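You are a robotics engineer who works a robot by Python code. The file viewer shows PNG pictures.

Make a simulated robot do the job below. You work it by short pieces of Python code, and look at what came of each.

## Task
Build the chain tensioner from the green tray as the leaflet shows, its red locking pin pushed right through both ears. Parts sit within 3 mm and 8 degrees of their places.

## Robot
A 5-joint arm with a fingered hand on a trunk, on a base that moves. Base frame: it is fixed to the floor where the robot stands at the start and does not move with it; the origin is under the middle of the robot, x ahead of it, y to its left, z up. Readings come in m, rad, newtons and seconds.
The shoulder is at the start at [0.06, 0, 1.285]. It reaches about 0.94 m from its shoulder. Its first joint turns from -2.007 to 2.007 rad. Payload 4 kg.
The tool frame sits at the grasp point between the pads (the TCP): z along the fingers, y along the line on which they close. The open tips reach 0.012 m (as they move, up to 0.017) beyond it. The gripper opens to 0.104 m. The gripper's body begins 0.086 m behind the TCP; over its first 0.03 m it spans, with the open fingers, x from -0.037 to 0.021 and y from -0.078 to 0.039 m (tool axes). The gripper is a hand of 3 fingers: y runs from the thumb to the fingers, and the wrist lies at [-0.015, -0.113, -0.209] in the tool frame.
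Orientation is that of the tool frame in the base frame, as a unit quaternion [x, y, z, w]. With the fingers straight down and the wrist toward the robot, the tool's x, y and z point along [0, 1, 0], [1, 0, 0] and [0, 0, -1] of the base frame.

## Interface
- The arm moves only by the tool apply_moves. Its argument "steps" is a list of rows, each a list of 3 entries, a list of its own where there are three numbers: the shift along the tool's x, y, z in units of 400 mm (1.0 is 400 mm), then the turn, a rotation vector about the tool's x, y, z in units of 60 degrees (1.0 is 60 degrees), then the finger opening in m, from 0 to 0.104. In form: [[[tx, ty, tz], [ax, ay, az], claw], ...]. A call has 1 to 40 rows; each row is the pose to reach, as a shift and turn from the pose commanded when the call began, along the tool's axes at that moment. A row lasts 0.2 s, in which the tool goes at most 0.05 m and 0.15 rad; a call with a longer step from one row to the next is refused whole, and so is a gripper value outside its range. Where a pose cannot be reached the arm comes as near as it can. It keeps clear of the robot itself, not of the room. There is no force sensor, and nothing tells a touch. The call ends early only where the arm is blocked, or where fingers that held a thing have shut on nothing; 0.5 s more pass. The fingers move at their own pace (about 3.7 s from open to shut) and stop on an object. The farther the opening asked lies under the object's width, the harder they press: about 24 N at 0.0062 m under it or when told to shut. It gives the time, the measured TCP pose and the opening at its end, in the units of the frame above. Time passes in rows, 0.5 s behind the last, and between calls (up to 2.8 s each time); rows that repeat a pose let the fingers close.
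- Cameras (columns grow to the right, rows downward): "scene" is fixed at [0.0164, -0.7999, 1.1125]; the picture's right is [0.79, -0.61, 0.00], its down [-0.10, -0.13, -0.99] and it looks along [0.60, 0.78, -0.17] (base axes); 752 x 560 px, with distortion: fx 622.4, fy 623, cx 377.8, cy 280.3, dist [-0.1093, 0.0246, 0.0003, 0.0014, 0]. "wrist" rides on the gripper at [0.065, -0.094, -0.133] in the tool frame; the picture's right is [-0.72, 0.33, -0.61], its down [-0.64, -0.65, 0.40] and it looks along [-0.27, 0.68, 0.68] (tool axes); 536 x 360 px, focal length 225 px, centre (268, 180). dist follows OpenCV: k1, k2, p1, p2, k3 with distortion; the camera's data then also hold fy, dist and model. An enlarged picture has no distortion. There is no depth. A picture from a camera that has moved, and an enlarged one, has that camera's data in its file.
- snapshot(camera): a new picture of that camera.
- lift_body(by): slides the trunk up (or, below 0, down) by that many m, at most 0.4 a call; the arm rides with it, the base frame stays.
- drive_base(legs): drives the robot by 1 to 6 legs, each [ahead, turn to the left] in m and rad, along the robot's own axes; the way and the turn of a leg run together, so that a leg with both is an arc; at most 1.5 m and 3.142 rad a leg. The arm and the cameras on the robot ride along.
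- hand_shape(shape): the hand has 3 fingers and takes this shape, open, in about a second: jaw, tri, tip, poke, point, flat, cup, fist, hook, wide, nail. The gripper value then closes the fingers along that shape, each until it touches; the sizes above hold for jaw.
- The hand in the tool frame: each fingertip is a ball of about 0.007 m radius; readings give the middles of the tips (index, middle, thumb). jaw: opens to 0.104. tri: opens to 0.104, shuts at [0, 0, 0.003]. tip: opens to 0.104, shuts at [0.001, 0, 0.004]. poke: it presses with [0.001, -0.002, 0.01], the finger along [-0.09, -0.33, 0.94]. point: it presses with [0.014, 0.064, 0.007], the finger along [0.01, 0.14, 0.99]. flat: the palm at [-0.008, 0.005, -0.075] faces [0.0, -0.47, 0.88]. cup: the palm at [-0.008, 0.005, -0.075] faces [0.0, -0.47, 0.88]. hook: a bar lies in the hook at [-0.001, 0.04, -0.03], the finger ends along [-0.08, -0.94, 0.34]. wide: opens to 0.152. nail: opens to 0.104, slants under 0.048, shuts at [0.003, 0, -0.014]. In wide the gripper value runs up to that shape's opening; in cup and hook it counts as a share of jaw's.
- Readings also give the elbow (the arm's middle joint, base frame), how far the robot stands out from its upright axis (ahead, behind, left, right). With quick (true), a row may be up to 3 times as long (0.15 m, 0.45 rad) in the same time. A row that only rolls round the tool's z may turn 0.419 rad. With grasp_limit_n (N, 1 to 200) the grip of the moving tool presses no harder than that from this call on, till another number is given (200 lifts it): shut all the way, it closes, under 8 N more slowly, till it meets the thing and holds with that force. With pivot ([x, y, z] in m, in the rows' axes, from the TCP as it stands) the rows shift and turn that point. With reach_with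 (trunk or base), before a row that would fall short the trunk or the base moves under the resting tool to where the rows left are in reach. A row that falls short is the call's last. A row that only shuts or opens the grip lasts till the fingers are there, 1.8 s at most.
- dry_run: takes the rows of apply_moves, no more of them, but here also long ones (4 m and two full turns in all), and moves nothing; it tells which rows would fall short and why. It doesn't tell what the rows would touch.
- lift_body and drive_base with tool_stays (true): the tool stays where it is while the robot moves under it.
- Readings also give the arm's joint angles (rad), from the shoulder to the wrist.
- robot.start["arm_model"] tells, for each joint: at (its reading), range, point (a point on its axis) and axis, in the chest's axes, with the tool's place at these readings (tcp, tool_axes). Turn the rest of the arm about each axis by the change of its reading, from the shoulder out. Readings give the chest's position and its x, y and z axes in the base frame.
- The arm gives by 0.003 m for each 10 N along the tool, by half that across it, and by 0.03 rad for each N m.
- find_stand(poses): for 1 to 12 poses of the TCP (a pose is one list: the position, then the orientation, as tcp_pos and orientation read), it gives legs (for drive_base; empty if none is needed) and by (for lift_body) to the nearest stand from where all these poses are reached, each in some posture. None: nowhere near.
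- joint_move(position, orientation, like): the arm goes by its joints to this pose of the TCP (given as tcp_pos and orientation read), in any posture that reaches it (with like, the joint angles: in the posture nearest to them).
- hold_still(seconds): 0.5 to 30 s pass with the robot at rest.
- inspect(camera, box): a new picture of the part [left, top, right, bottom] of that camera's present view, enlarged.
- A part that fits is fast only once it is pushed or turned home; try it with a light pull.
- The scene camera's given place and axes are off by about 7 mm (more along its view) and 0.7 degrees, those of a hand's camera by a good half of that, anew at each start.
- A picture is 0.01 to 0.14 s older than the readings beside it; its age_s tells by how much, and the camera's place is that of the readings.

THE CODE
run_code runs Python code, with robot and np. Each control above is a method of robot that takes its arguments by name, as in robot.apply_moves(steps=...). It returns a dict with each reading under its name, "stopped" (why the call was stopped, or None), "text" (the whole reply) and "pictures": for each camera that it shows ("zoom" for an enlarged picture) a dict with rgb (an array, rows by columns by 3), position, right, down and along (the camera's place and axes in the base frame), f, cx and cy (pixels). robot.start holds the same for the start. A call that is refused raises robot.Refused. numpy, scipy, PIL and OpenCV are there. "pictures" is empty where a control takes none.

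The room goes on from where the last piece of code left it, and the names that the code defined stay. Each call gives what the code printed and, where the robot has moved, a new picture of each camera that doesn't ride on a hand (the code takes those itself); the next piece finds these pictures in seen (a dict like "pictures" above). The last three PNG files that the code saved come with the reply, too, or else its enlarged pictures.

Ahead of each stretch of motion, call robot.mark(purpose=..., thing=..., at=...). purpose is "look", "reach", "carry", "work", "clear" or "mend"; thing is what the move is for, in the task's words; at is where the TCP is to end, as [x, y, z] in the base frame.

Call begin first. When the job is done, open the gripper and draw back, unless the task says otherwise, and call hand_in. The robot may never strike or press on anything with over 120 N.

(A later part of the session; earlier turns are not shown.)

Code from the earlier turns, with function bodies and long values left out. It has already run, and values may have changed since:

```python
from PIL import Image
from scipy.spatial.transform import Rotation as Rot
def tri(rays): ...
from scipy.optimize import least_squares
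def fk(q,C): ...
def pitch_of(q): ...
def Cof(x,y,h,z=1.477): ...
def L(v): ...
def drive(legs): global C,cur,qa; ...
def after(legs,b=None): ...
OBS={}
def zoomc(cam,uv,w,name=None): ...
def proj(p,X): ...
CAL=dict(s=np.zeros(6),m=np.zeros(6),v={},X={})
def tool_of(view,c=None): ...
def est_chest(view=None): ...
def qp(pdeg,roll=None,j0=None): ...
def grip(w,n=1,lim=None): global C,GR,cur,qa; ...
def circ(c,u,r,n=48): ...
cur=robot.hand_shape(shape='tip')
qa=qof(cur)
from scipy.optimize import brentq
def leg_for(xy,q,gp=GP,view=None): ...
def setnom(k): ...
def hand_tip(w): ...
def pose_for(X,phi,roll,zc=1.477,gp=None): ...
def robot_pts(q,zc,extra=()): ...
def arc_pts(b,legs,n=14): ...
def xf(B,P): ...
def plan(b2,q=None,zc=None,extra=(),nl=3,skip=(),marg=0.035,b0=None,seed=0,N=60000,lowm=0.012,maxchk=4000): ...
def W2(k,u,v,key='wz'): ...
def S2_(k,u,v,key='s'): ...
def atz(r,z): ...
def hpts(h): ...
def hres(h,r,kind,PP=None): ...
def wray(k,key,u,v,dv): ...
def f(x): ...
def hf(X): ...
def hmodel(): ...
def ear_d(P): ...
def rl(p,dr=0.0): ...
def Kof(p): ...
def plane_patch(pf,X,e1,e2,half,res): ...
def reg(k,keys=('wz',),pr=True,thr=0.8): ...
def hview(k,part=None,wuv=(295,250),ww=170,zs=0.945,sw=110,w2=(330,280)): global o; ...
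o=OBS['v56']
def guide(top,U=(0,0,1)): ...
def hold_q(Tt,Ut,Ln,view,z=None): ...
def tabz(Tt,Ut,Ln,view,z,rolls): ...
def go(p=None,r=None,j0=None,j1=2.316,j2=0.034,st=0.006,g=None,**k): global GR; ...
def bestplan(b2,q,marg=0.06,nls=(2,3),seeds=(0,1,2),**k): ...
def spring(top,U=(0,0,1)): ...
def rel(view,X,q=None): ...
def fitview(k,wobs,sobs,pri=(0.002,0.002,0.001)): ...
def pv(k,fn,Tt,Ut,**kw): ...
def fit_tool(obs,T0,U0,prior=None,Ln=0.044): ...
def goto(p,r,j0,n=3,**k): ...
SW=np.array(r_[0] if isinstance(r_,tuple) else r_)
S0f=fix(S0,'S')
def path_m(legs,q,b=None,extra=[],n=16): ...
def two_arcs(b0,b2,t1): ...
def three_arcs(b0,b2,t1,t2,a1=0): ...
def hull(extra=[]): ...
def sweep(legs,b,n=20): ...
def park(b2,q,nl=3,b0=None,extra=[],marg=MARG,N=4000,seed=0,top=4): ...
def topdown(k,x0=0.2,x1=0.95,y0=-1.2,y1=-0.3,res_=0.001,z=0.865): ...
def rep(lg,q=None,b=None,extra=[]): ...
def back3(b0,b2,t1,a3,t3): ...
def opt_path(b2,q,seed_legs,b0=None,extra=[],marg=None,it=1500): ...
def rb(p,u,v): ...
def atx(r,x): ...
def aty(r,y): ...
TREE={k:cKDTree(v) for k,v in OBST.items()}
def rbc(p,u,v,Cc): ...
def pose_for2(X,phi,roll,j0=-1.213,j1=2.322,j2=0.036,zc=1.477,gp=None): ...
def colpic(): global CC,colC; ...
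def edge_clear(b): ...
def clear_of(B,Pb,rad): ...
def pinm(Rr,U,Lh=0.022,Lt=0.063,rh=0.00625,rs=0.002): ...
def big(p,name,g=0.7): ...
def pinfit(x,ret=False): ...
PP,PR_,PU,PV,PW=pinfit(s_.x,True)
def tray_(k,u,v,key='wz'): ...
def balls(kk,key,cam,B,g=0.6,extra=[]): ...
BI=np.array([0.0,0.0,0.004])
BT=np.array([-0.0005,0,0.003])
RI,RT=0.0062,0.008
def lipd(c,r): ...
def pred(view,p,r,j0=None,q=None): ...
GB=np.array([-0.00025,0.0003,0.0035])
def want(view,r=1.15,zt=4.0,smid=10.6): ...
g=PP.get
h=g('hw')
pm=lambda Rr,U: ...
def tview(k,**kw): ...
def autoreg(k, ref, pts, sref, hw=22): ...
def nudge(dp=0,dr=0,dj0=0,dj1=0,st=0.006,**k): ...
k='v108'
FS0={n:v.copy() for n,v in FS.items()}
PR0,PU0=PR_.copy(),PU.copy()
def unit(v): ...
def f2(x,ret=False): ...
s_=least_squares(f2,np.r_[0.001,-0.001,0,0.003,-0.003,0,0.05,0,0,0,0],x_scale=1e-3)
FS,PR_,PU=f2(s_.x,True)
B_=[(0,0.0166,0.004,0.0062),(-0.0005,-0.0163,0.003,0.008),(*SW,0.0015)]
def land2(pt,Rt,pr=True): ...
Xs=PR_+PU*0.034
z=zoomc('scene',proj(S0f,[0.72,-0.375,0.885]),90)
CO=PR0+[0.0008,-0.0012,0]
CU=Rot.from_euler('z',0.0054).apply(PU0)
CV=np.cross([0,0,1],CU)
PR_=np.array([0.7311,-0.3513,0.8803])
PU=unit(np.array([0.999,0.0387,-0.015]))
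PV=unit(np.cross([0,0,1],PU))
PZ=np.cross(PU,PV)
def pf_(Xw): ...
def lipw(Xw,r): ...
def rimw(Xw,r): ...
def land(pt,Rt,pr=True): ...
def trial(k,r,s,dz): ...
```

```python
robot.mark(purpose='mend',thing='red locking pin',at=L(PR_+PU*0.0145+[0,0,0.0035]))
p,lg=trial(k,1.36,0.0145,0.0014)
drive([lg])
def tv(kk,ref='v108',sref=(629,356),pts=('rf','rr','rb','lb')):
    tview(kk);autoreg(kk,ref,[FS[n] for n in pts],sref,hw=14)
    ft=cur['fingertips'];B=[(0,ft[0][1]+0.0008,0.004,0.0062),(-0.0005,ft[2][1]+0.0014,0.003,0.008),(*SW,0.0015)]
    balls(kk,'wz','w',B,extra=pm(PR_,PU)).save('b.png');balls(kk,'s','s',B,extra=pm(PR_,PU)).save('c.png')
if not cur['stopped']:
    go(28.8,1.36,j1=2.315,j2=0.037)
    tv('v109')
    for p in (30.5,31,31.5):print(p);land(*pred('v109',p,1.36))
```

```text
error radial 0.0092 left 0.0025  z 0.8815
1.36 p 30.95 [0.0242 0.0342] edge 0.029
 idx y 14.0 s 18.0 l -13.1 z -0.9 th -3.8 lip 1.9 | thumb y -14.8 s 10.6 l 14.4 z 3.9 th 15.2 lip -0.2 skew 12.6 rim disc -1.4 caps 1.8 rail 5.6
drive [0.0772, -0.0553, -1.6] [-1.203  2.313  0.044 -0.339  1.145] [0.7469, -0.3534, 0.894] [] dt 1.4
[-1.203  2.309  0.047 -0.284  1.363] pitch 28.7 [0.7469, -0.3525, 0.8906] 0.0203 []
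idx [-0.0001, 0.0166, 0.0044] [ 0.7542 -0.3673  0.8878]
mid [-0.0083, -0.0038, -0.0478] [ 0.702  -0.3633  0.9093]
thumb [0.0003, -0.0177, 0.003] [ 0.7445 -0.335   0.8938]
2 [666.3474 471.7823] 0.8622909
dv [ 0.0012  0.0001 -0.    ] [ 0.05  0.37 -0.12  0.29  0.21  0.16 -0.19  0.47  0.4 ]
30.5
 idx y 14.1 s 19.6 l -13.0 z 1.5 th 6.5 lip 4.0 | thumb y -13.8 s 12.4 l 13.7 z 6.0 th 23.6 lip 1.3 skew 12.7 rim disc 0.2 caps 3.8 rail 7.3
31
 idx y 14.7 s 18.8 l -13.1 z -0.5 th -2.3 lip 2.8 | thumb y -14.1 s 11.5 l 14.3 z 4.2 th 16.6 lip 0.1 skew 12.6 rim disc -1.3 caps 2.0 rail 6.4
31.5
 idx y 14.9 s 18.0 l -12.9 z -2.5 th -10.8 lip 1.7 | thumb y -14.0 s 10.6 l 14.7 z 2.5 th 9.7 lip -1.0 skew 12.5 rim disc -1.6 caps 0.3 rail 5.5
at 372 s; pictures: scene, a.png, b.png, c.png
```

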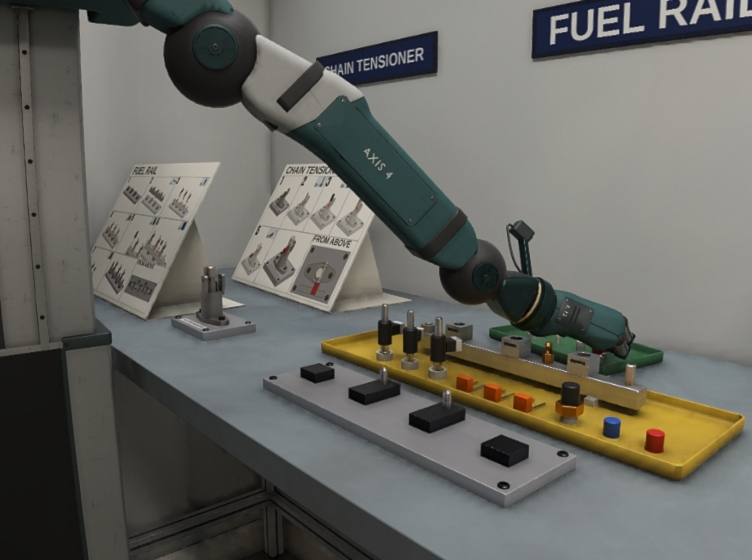

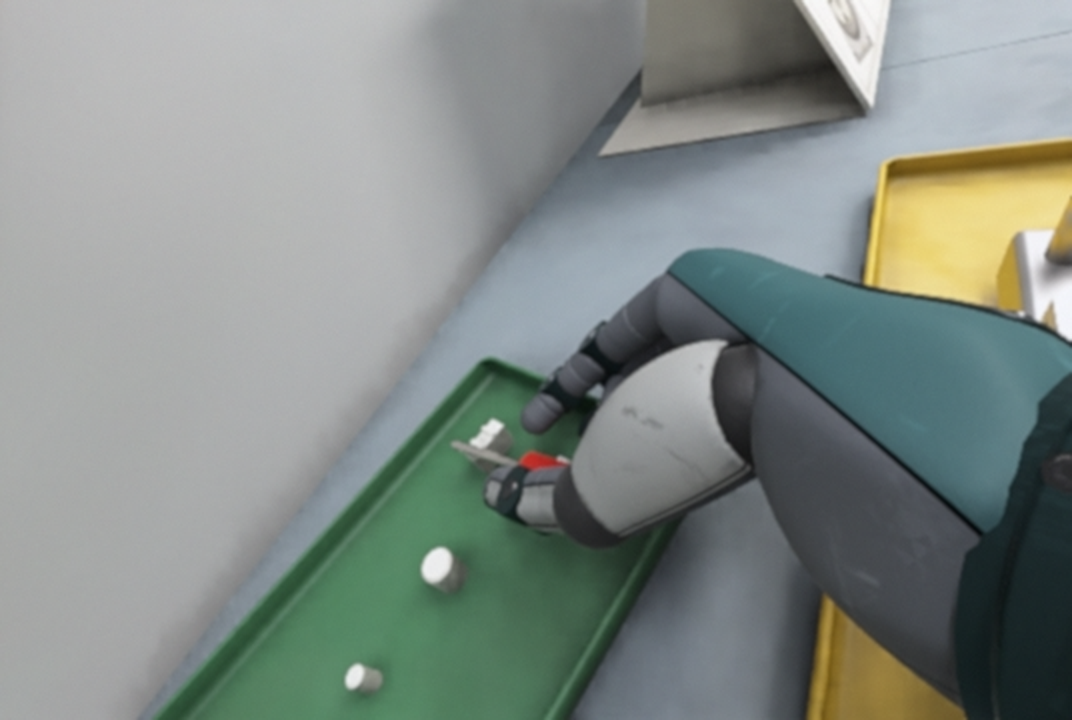

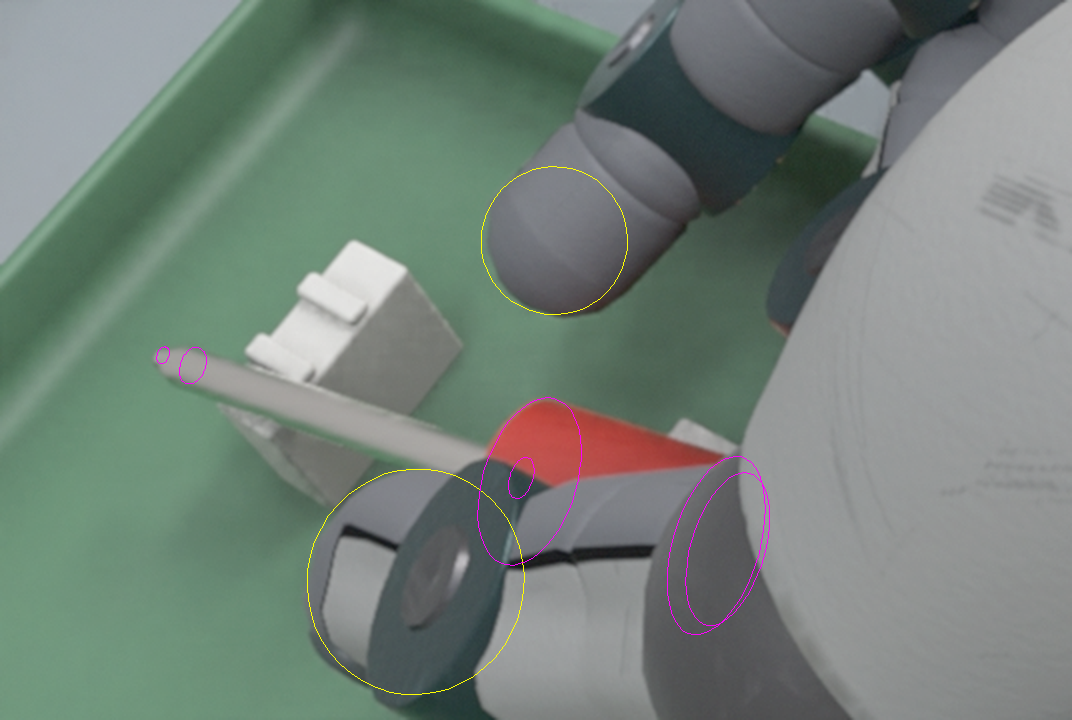

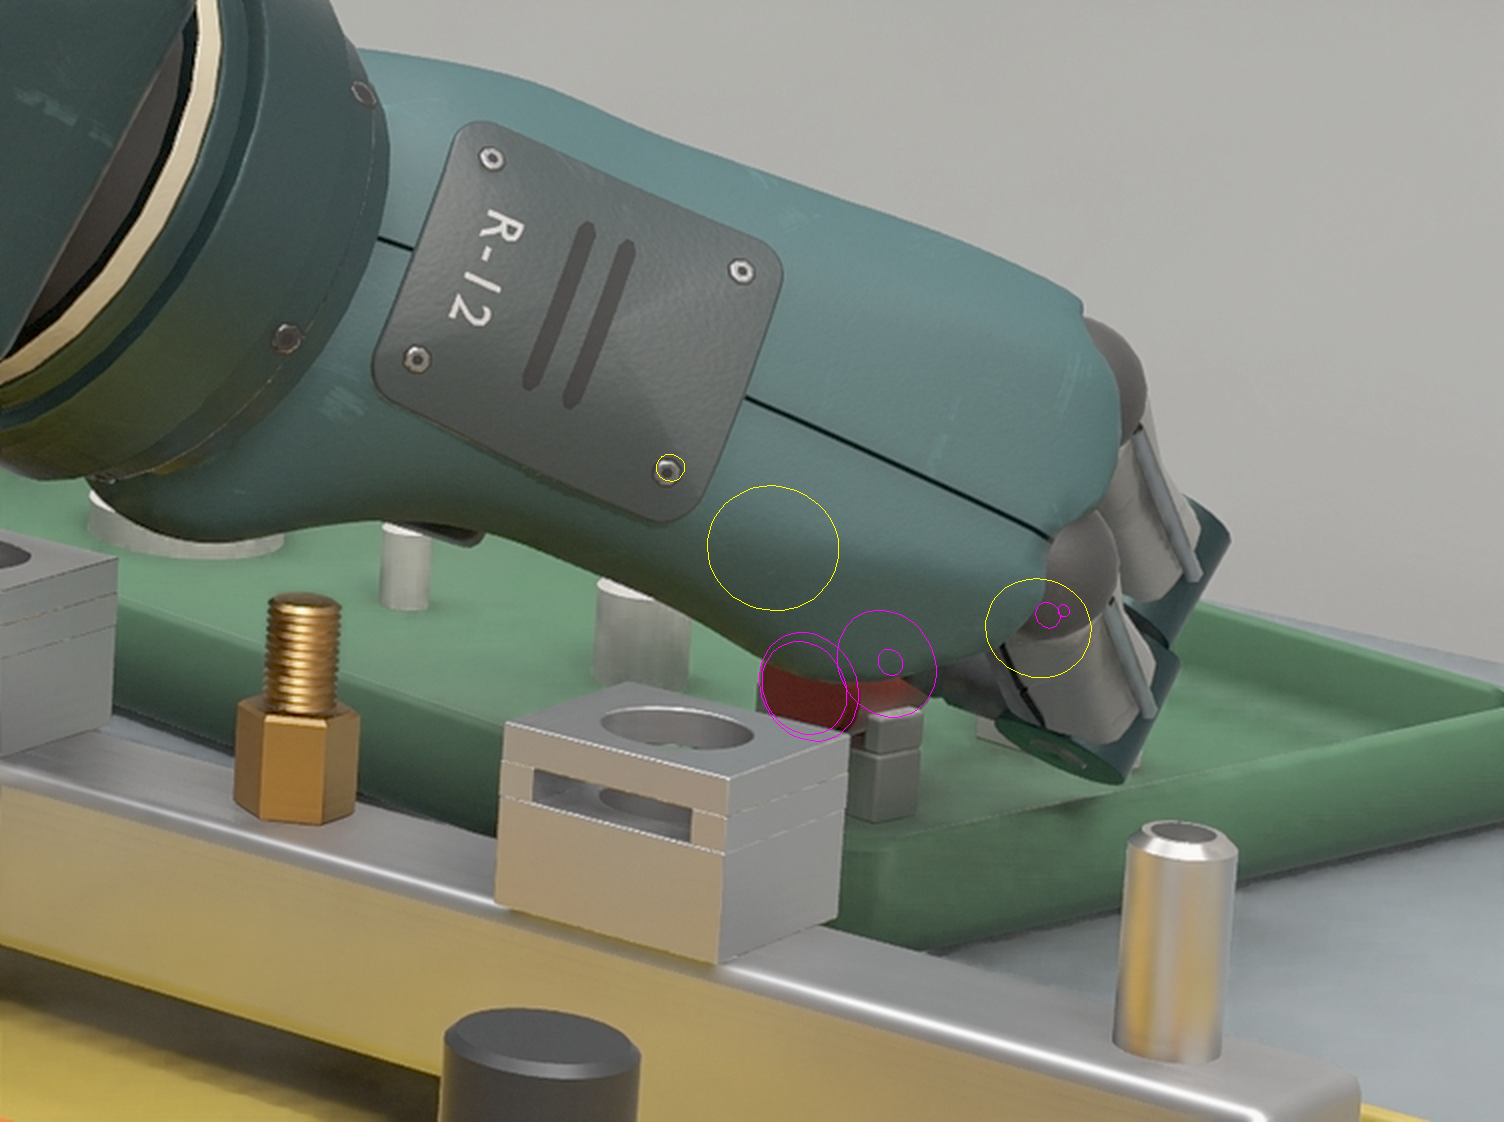

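```python
fitview('v109',[(FS['rf'],353,238),(FS['rr'],406,267),(FS['rb'],463,346),(FS['Rf'],683,417)],[(SW,667,471)])
go(30.95,1.36,j1=2.3145,j2=0.036)
tv('v110','v109',(667,471),('rf','rr','rb'));land(*tool_of('v110'))
```

```text
dv [ 0.001  -0.0001 -0.    ] [-0.02  0.18 -0.09  0.    0.04 -0.01  0.16  0.17  0.06  0.16  0.06  0.07 -0.14  0.36  0.33]
[-1.203  2.309  0.045 -0.243  1.356] pitch 31.0 [0.7428, -0.3519, 0.8835] 0.0203 []
idx [-0.0001, 0.0166, 0.0044] [ 0.7502 -0.3661  0.8794]
mid [-0.0088, -0.0042, -0.0461] [ 0.6998 -0.3615  0.9018]
thumb [0.0003, -0.0177, 0.003] [ 0.7406 -0.3338  0.8861]
3 [657.6994 510.9833] 0.96827483
dv [ 0.0007 -0.0008 -0.0002] [-0.   -0.04  0.01 -0.03 -0.   -0.03 -0.    0.02 -0.01 -0.04  0.01 -0.1 ]
 idx y 13.1 s 18.2 l -13.1 z 0.0 th 0.1 lip 2.3 | thumb y -15.5 s 10.8 l 14.1 z 4.7 th 18.3 lip 0.3 skew 12.6 rim disc -0.5 caps 2.9 rail 6.4
at 374 s; pictures: scene, a.png, b.png, c.png
```

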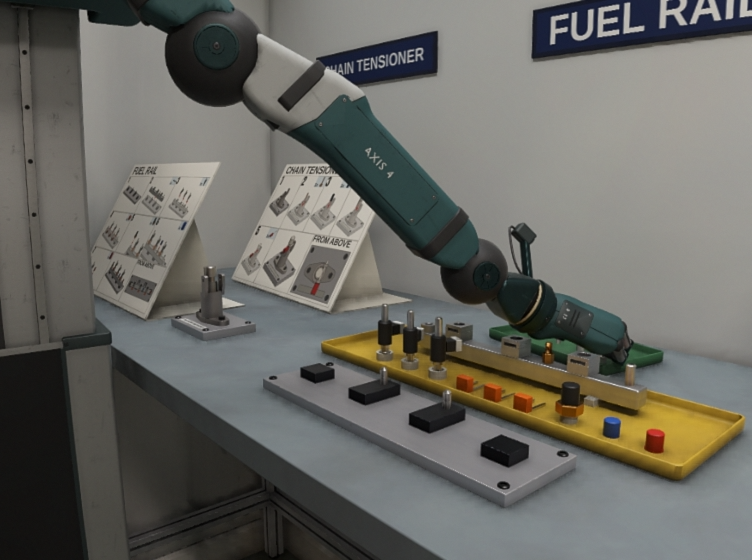

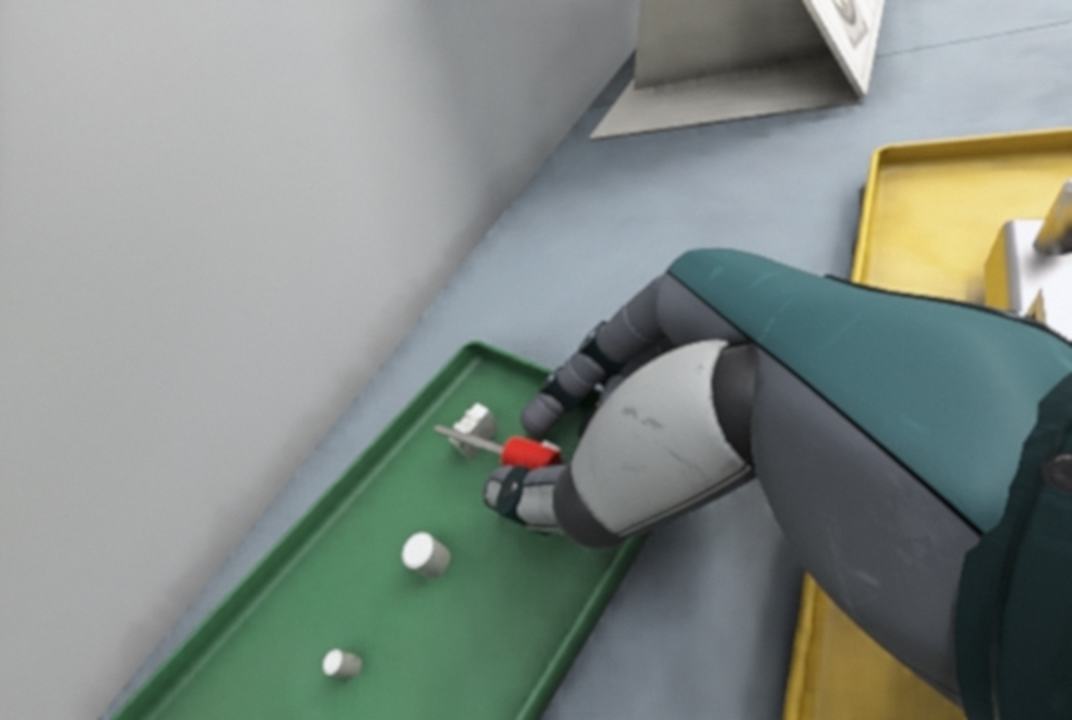

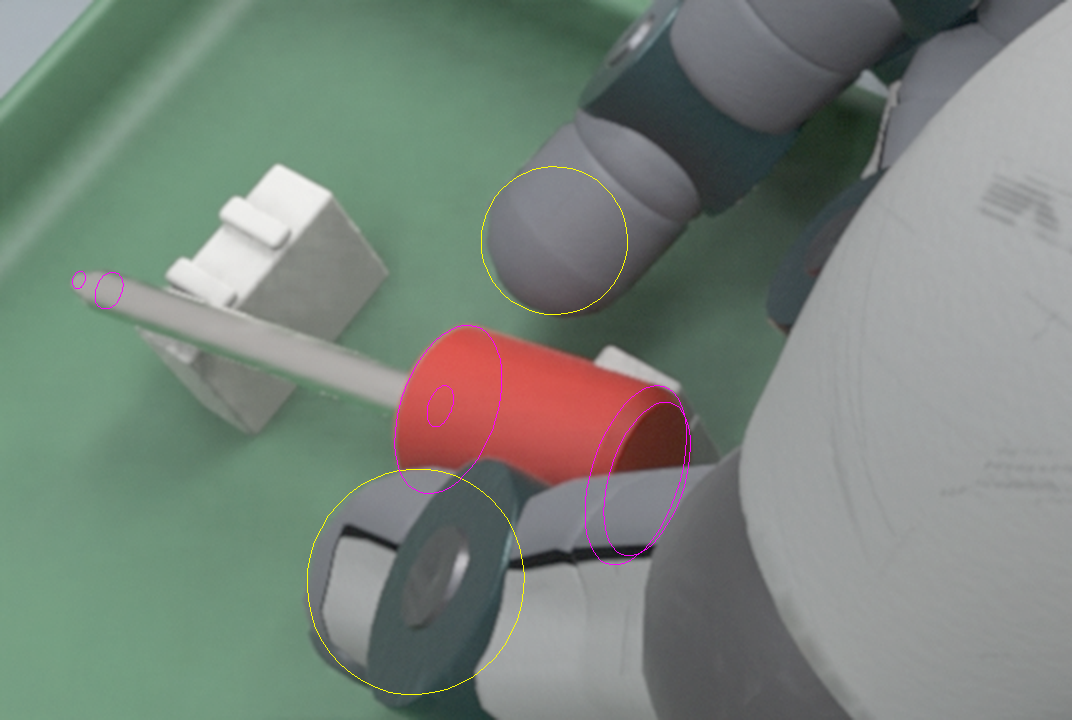

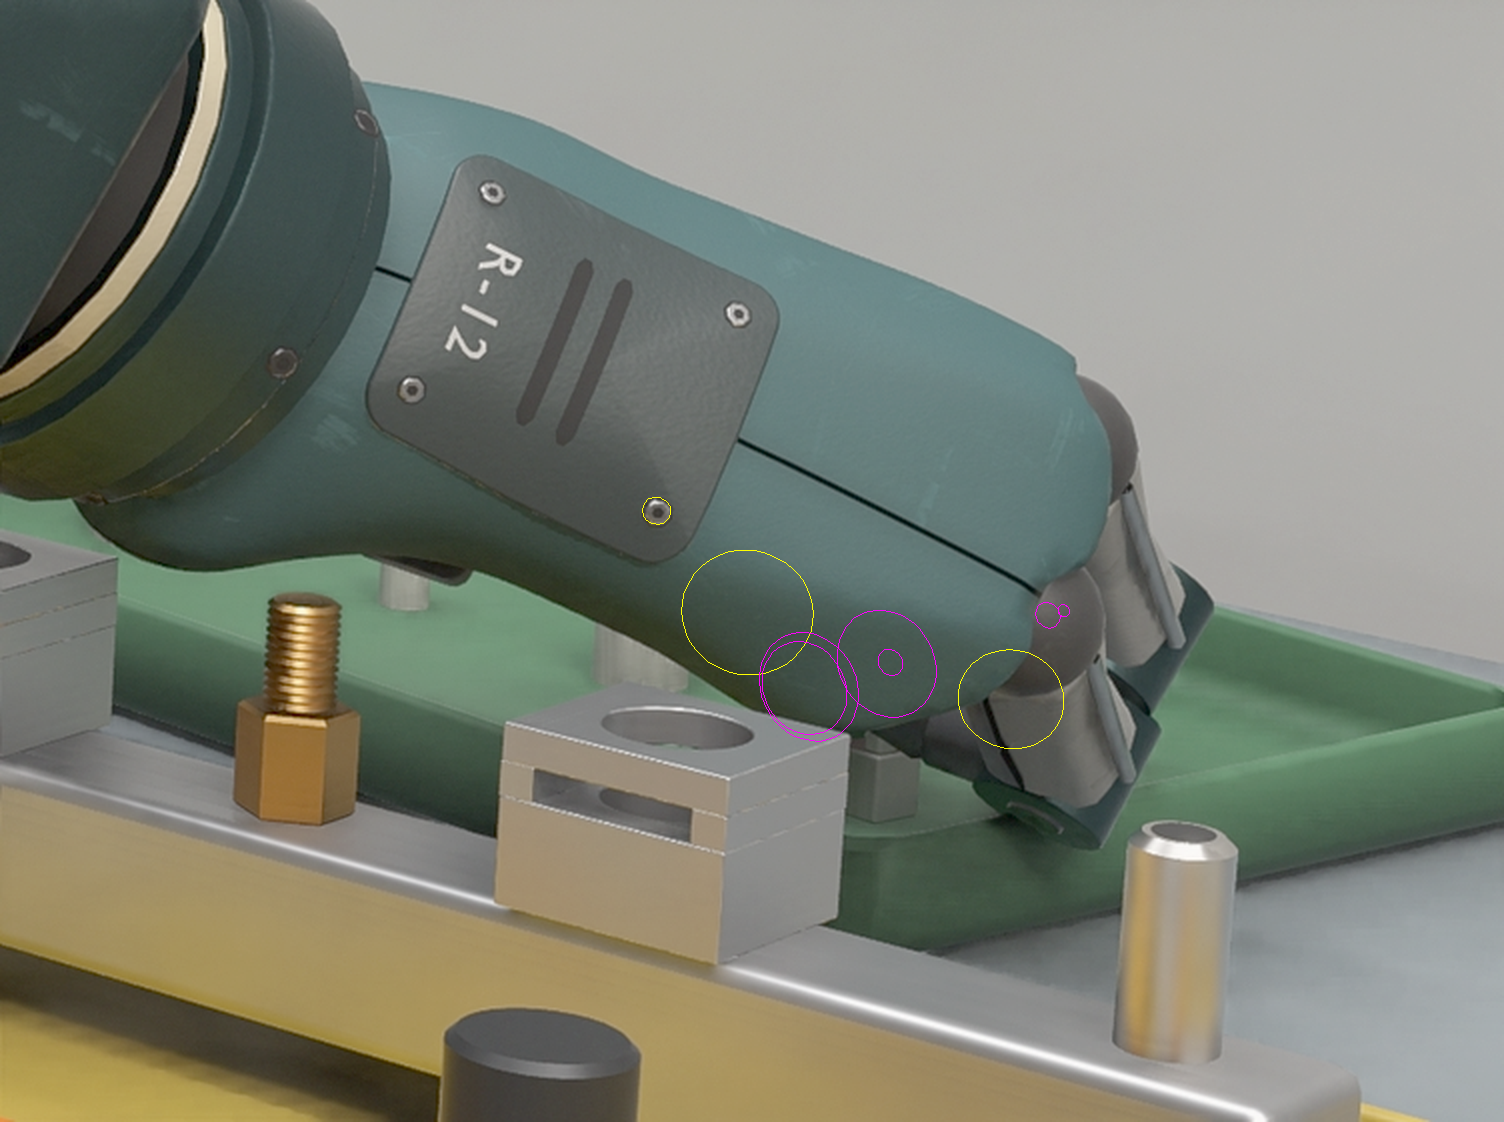

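```python
land(*pred('v110',np.degrees(pitch_of(qa))+0.55,qa[4]+0.035))
nudge(dp=0.55,dr=0.035)
tv('v111','v110',(657.5,511),('rf','rr','rb'));land(*tool_of('v111'))
```

```text
idx y 13.0 s 17.5 l -13.1 z -1.1 th -5.0 lip 1.4 | thumb y -15.7 s 10.6 l 14.2 z 4.4 th 17.0 lip 0.1 skew 11.7 rim disc -1.7 caps 0.8 rail 5.1
[-1.203  2.313  0.038 -0.232  1.386] pitch 31.4 [0.7425, -0.3518, 0.8835] 0.0204 []
idx [-0.0001, 0.0166, 0.0044] [ 0.7499 -0.3659  0.8788]
mid [-0.0088, -0.0042, -0.0461] [ 0.6995 -0.3611  0.9012]
thumb [0.0003, -0.0177, 0.003] [ 0.7408 -0.3336  0.8863]
3 [645.3673 523.2321] 0.96989447
dv [ 0.0003 -0.0012  0.0002] [ 0.03  0.11 -0.01  0.11  0.14  0.04  0.11  0.06  0.06 -0.08  0.23  0.23]
 idx y 12.9 s 17.5 l -13.1 z -0.1 th -0.3 lip 1.6 | thumb y -15.5 s 10.6 l 13.9 z 5.2 th 20.6 lip 0.7 skew 11.8 rim disc -1.2 caps 1.9 rail 6.1
at 374 s; pictures: scene, a.png, b.png, c.png
```

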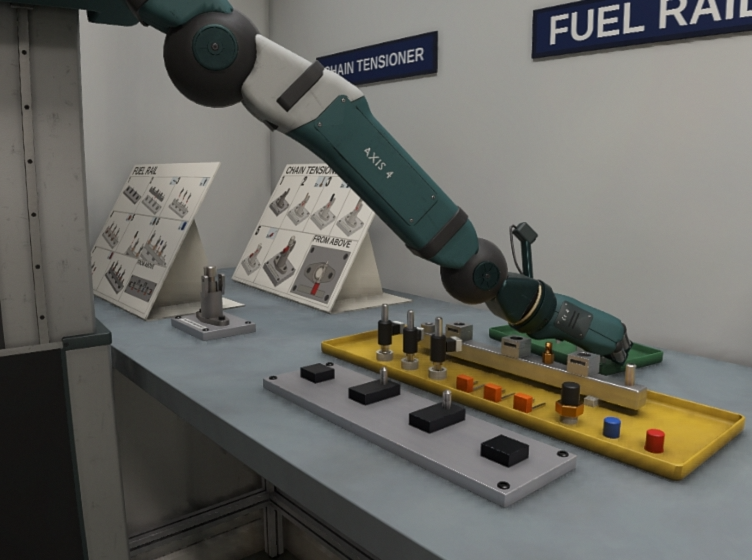

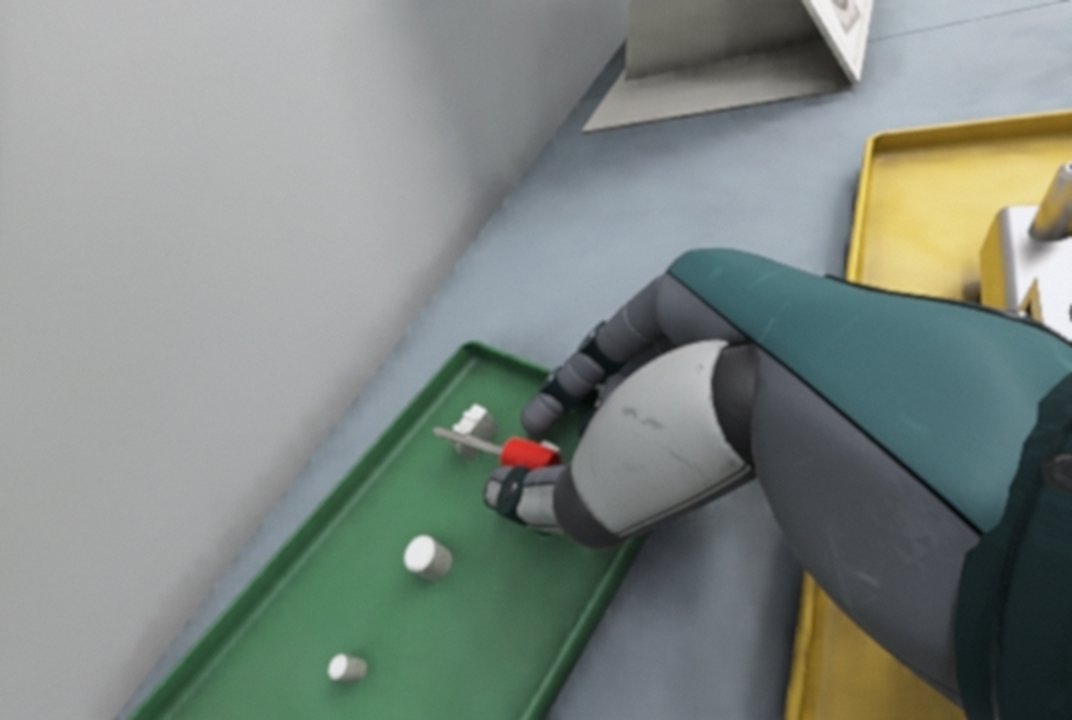

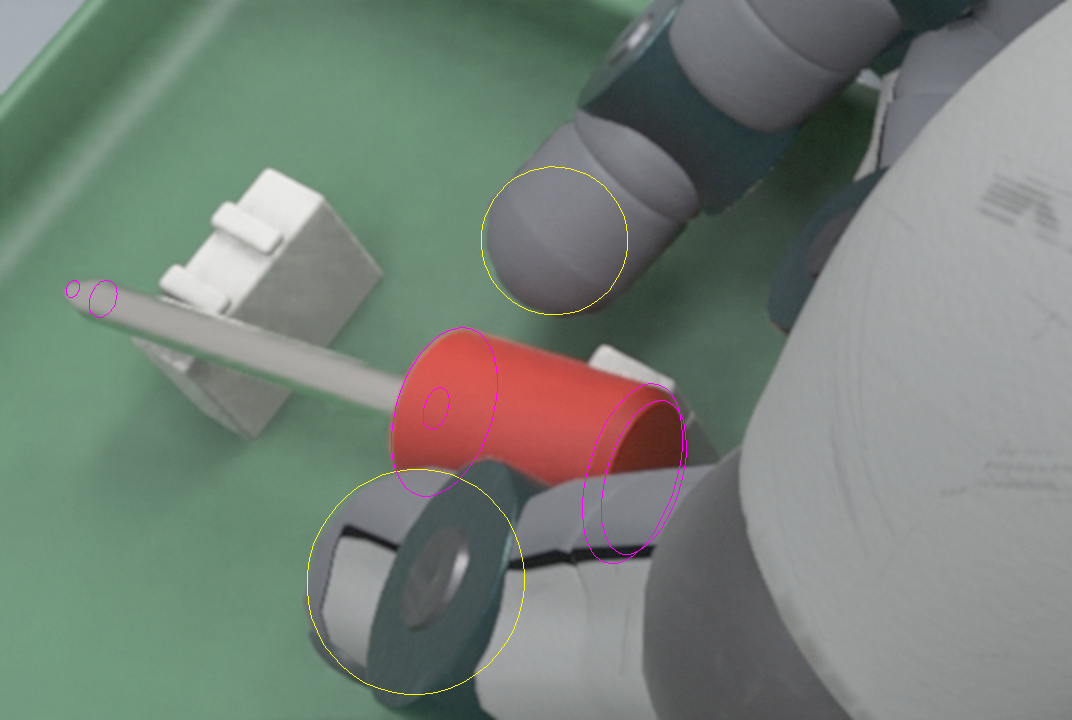

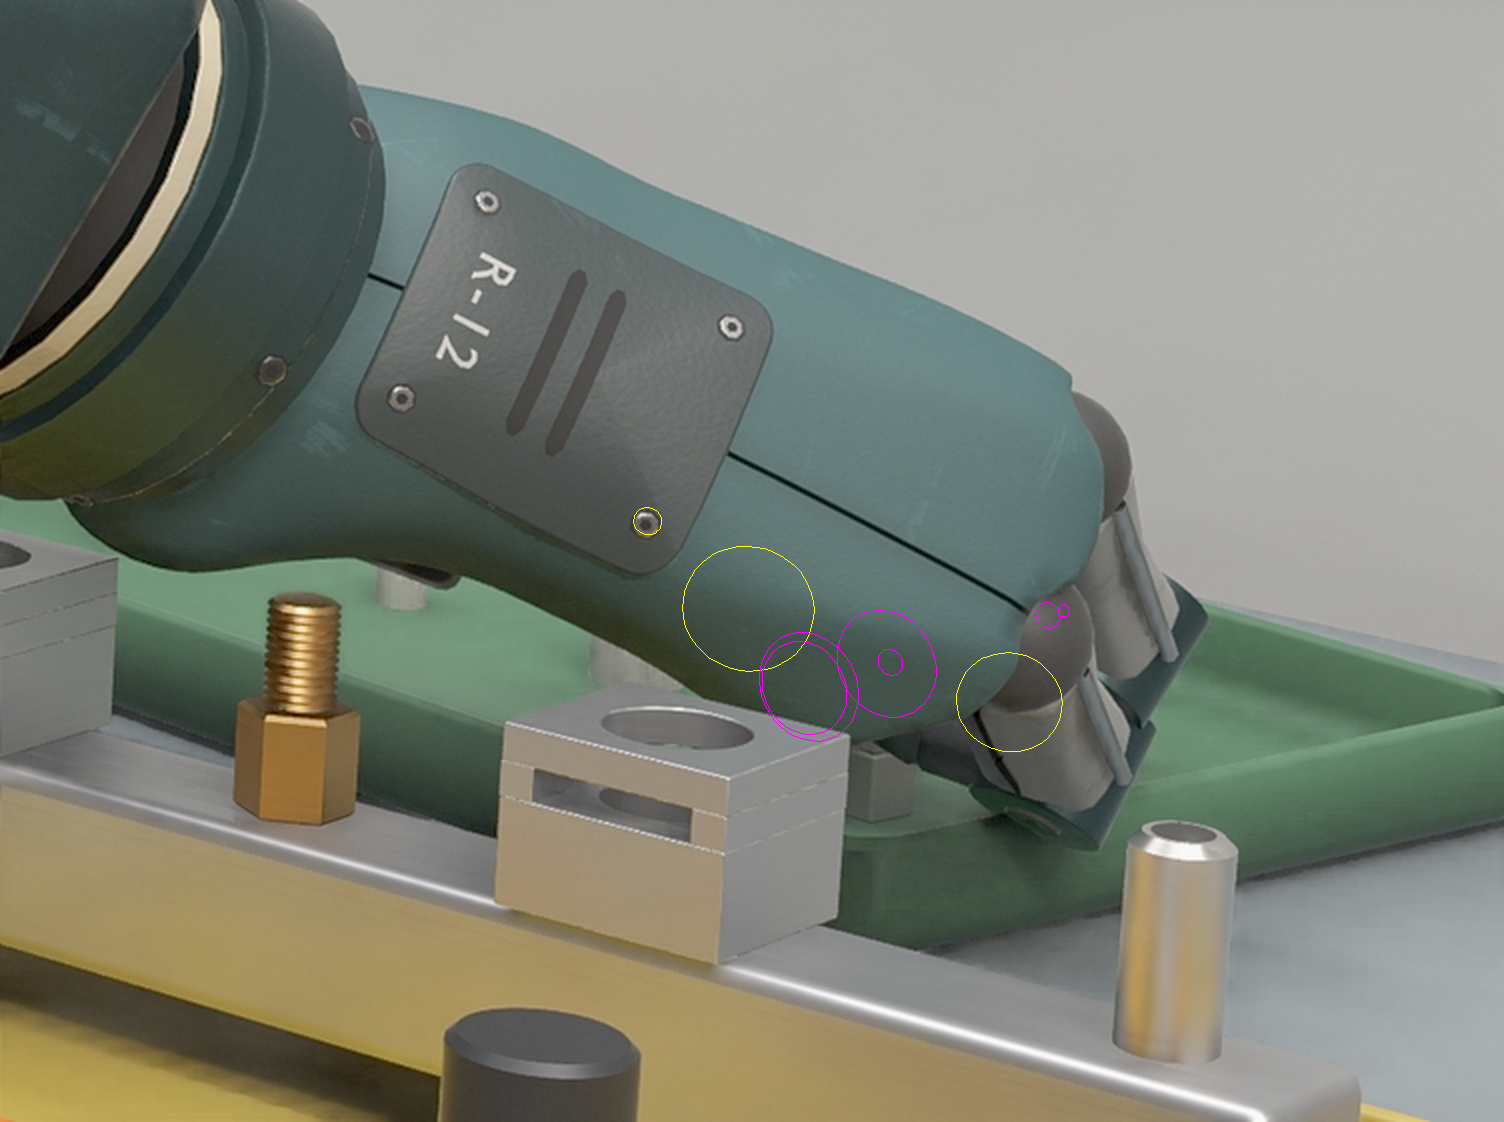

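```python
nudge(dp=-0.42,dr=-0.06)
tv('v112','v110',(657.5,511),('rf','rr','rb'));land(*tool_of('v112'))
```

```text
[-1.203  2.313  0.04  -0.237  1.33 ] pitch 31.2 [0.7414, -0.3521, 0.8815] 0.0207 []
idx [-0.0001, 0.0166, 0.0044] [ 0.7492 -0.3657  0.8775]
mid [-0.0086, -0.0026, -0.0475] [ 0.6985 -0.3634  0.9011]
thumb [0.0003, -0.0177, 0.003] [ 0.7392 -0.3335  0.8837]
3 [655.1431 506.0572] 0.94427466
dv [ 0.0004 -0.0009  0.0006] [ 0.13  0.08  0.08  0.09  0.1   0.04  0.05  0.15 -0.02 -0.02  0.15  0.26]
 idx y 13.4 s 16.9 l -13.1 z -1.1 th -5.0 lip 0.8 | thumb y -15.6 s 9.2 l 14.6 z 3.2 th 12.3 lip -0.8 skew 13.3 rim disc -0.6 caps 2.7 rail 6.3
at 376 s; pictures: scene, a.png, b.png, c.png
```

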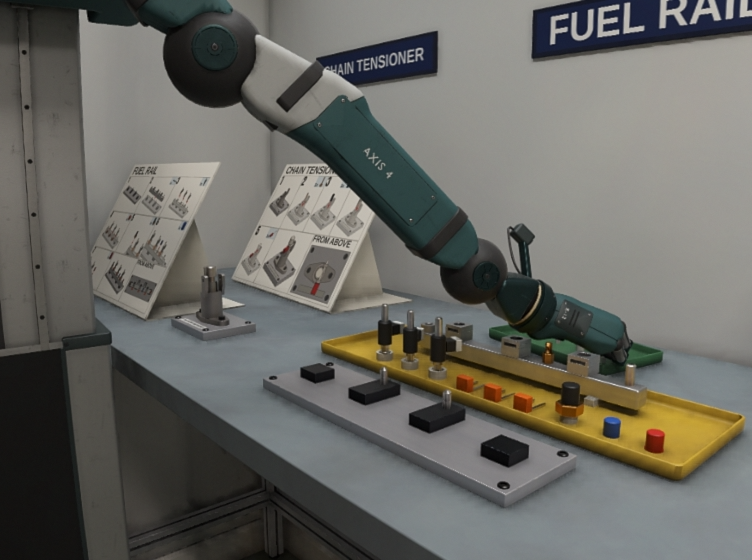

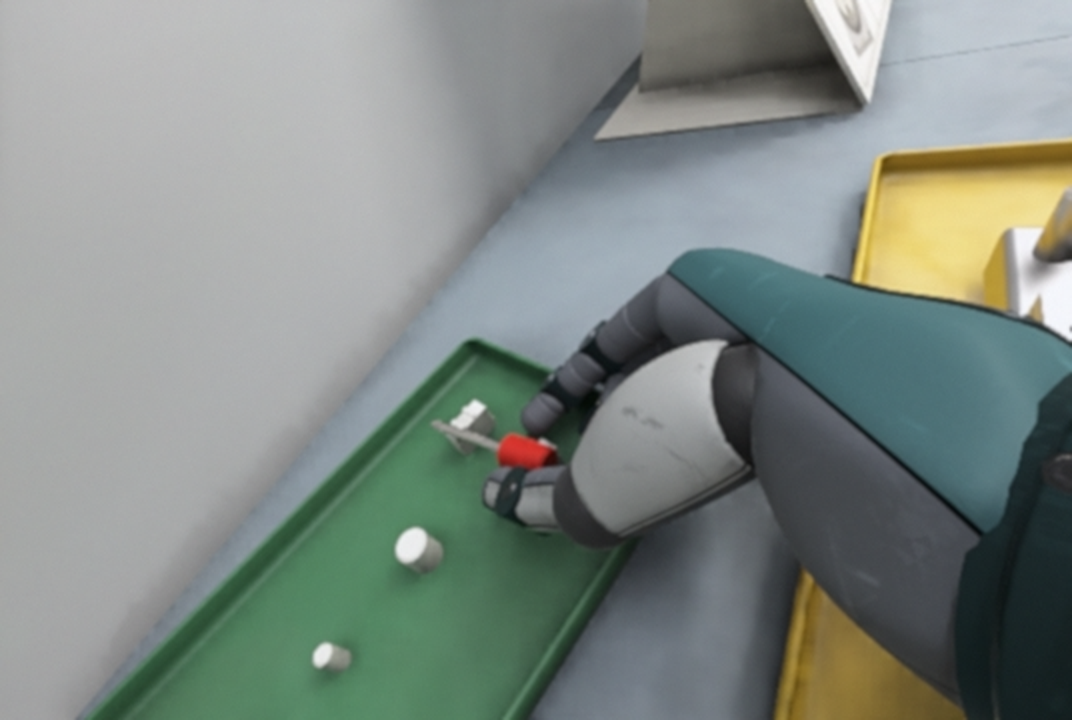

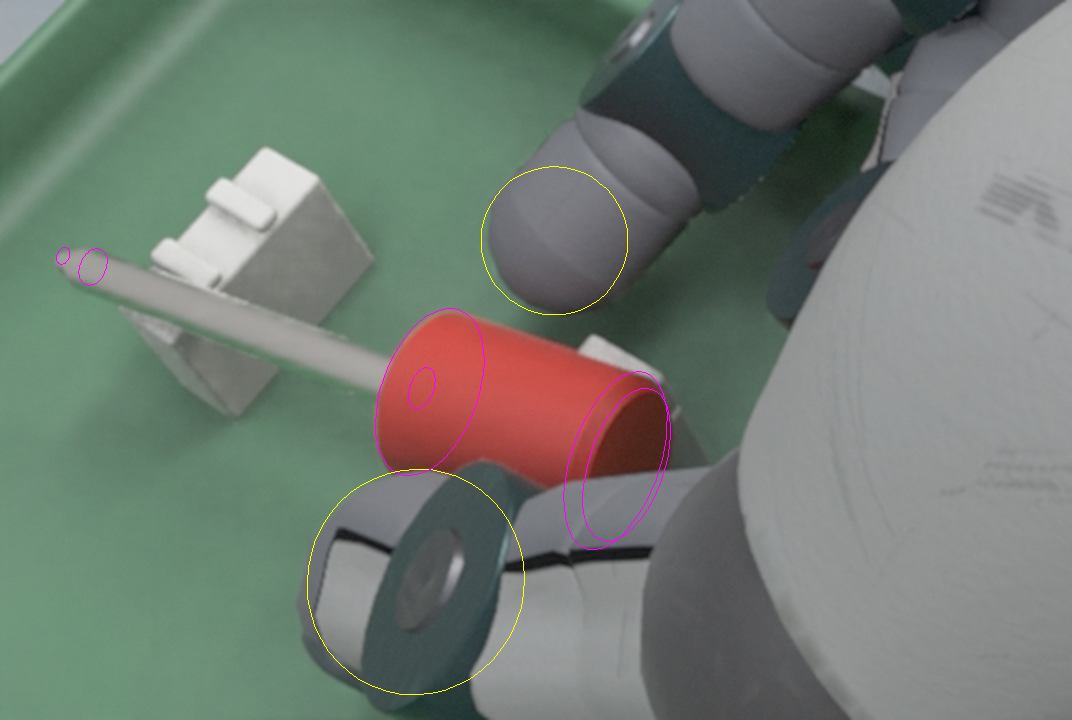

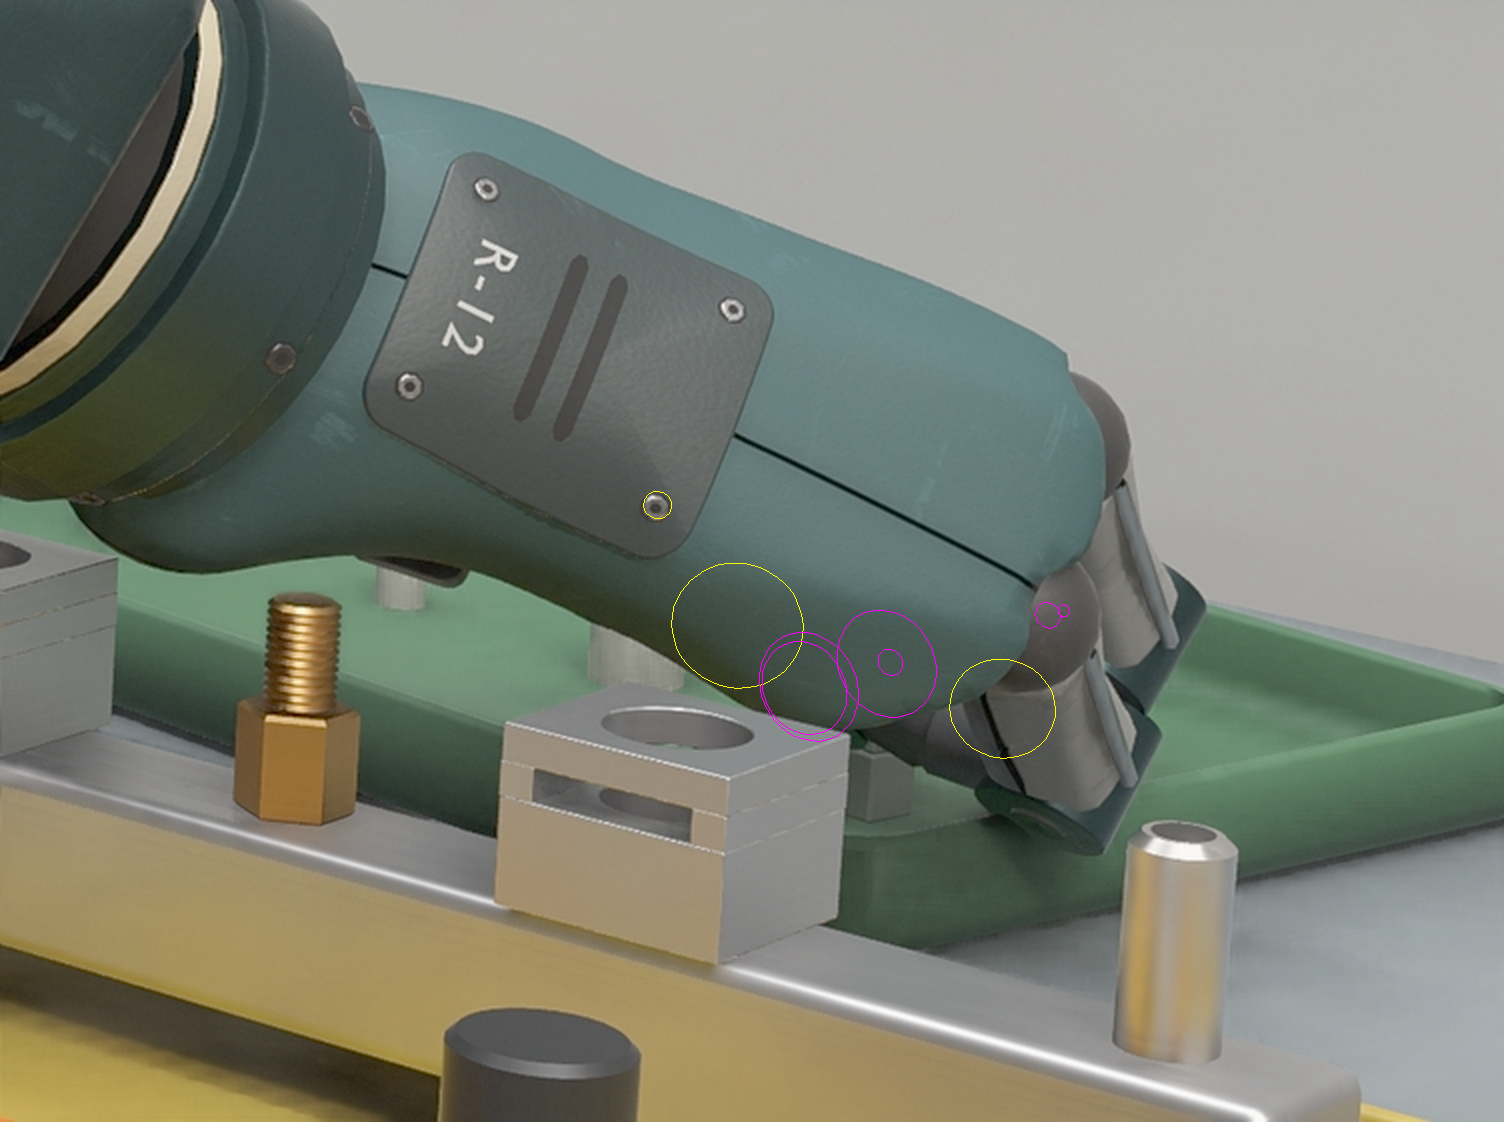

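```python
grip(0.0,1,lim=3)
tv('v113','v110',(657.5,511),('rf','rr','rb'));land(*tool_of('v113'))
```

```text
grip 0.0106 [[0.001, 0.0096, 0.0042], [-0.0094, -0.0025, -0.0508], [-0.0001, -0.0157, 0.0026]] [-1.203  2.311  0.042 -0.237  1.332] [0.7417, -0.3519, 0.8815] [] 376.9
idx [0.001, 0.0096, 0.0042] [ 0.7482 -0.359   0.8799]
mid [-0.0094, -0.0025, -0.0508] [ 0.6958 -0.3644  0.9024]
thumb [-0.0001, -0.0157, 0.0026] [ 0.7396 -0.3354  0.8836]
3 [654.0957 508.063 ] 0.9187967
dv [ 0.0002 -0.0008  0.0002] [ 0.12  0.1   0.07  0.09  0.12  0.03  0.05  0.12 -0.01 -0.08  0.24  0.27]
 idx y 13.6 s 17.1 l -13.0 z -1.3 th -5.5 lip 1.0 | thumb y -15.4 s 9.4 l 14.6 z 3.1 th 12.0 lip -0.8 skew 13.3 rim disc -0.8 caps 2.5 rail 6.3
at 377 s; pictures: scene, a.png, b.png, c.png
```

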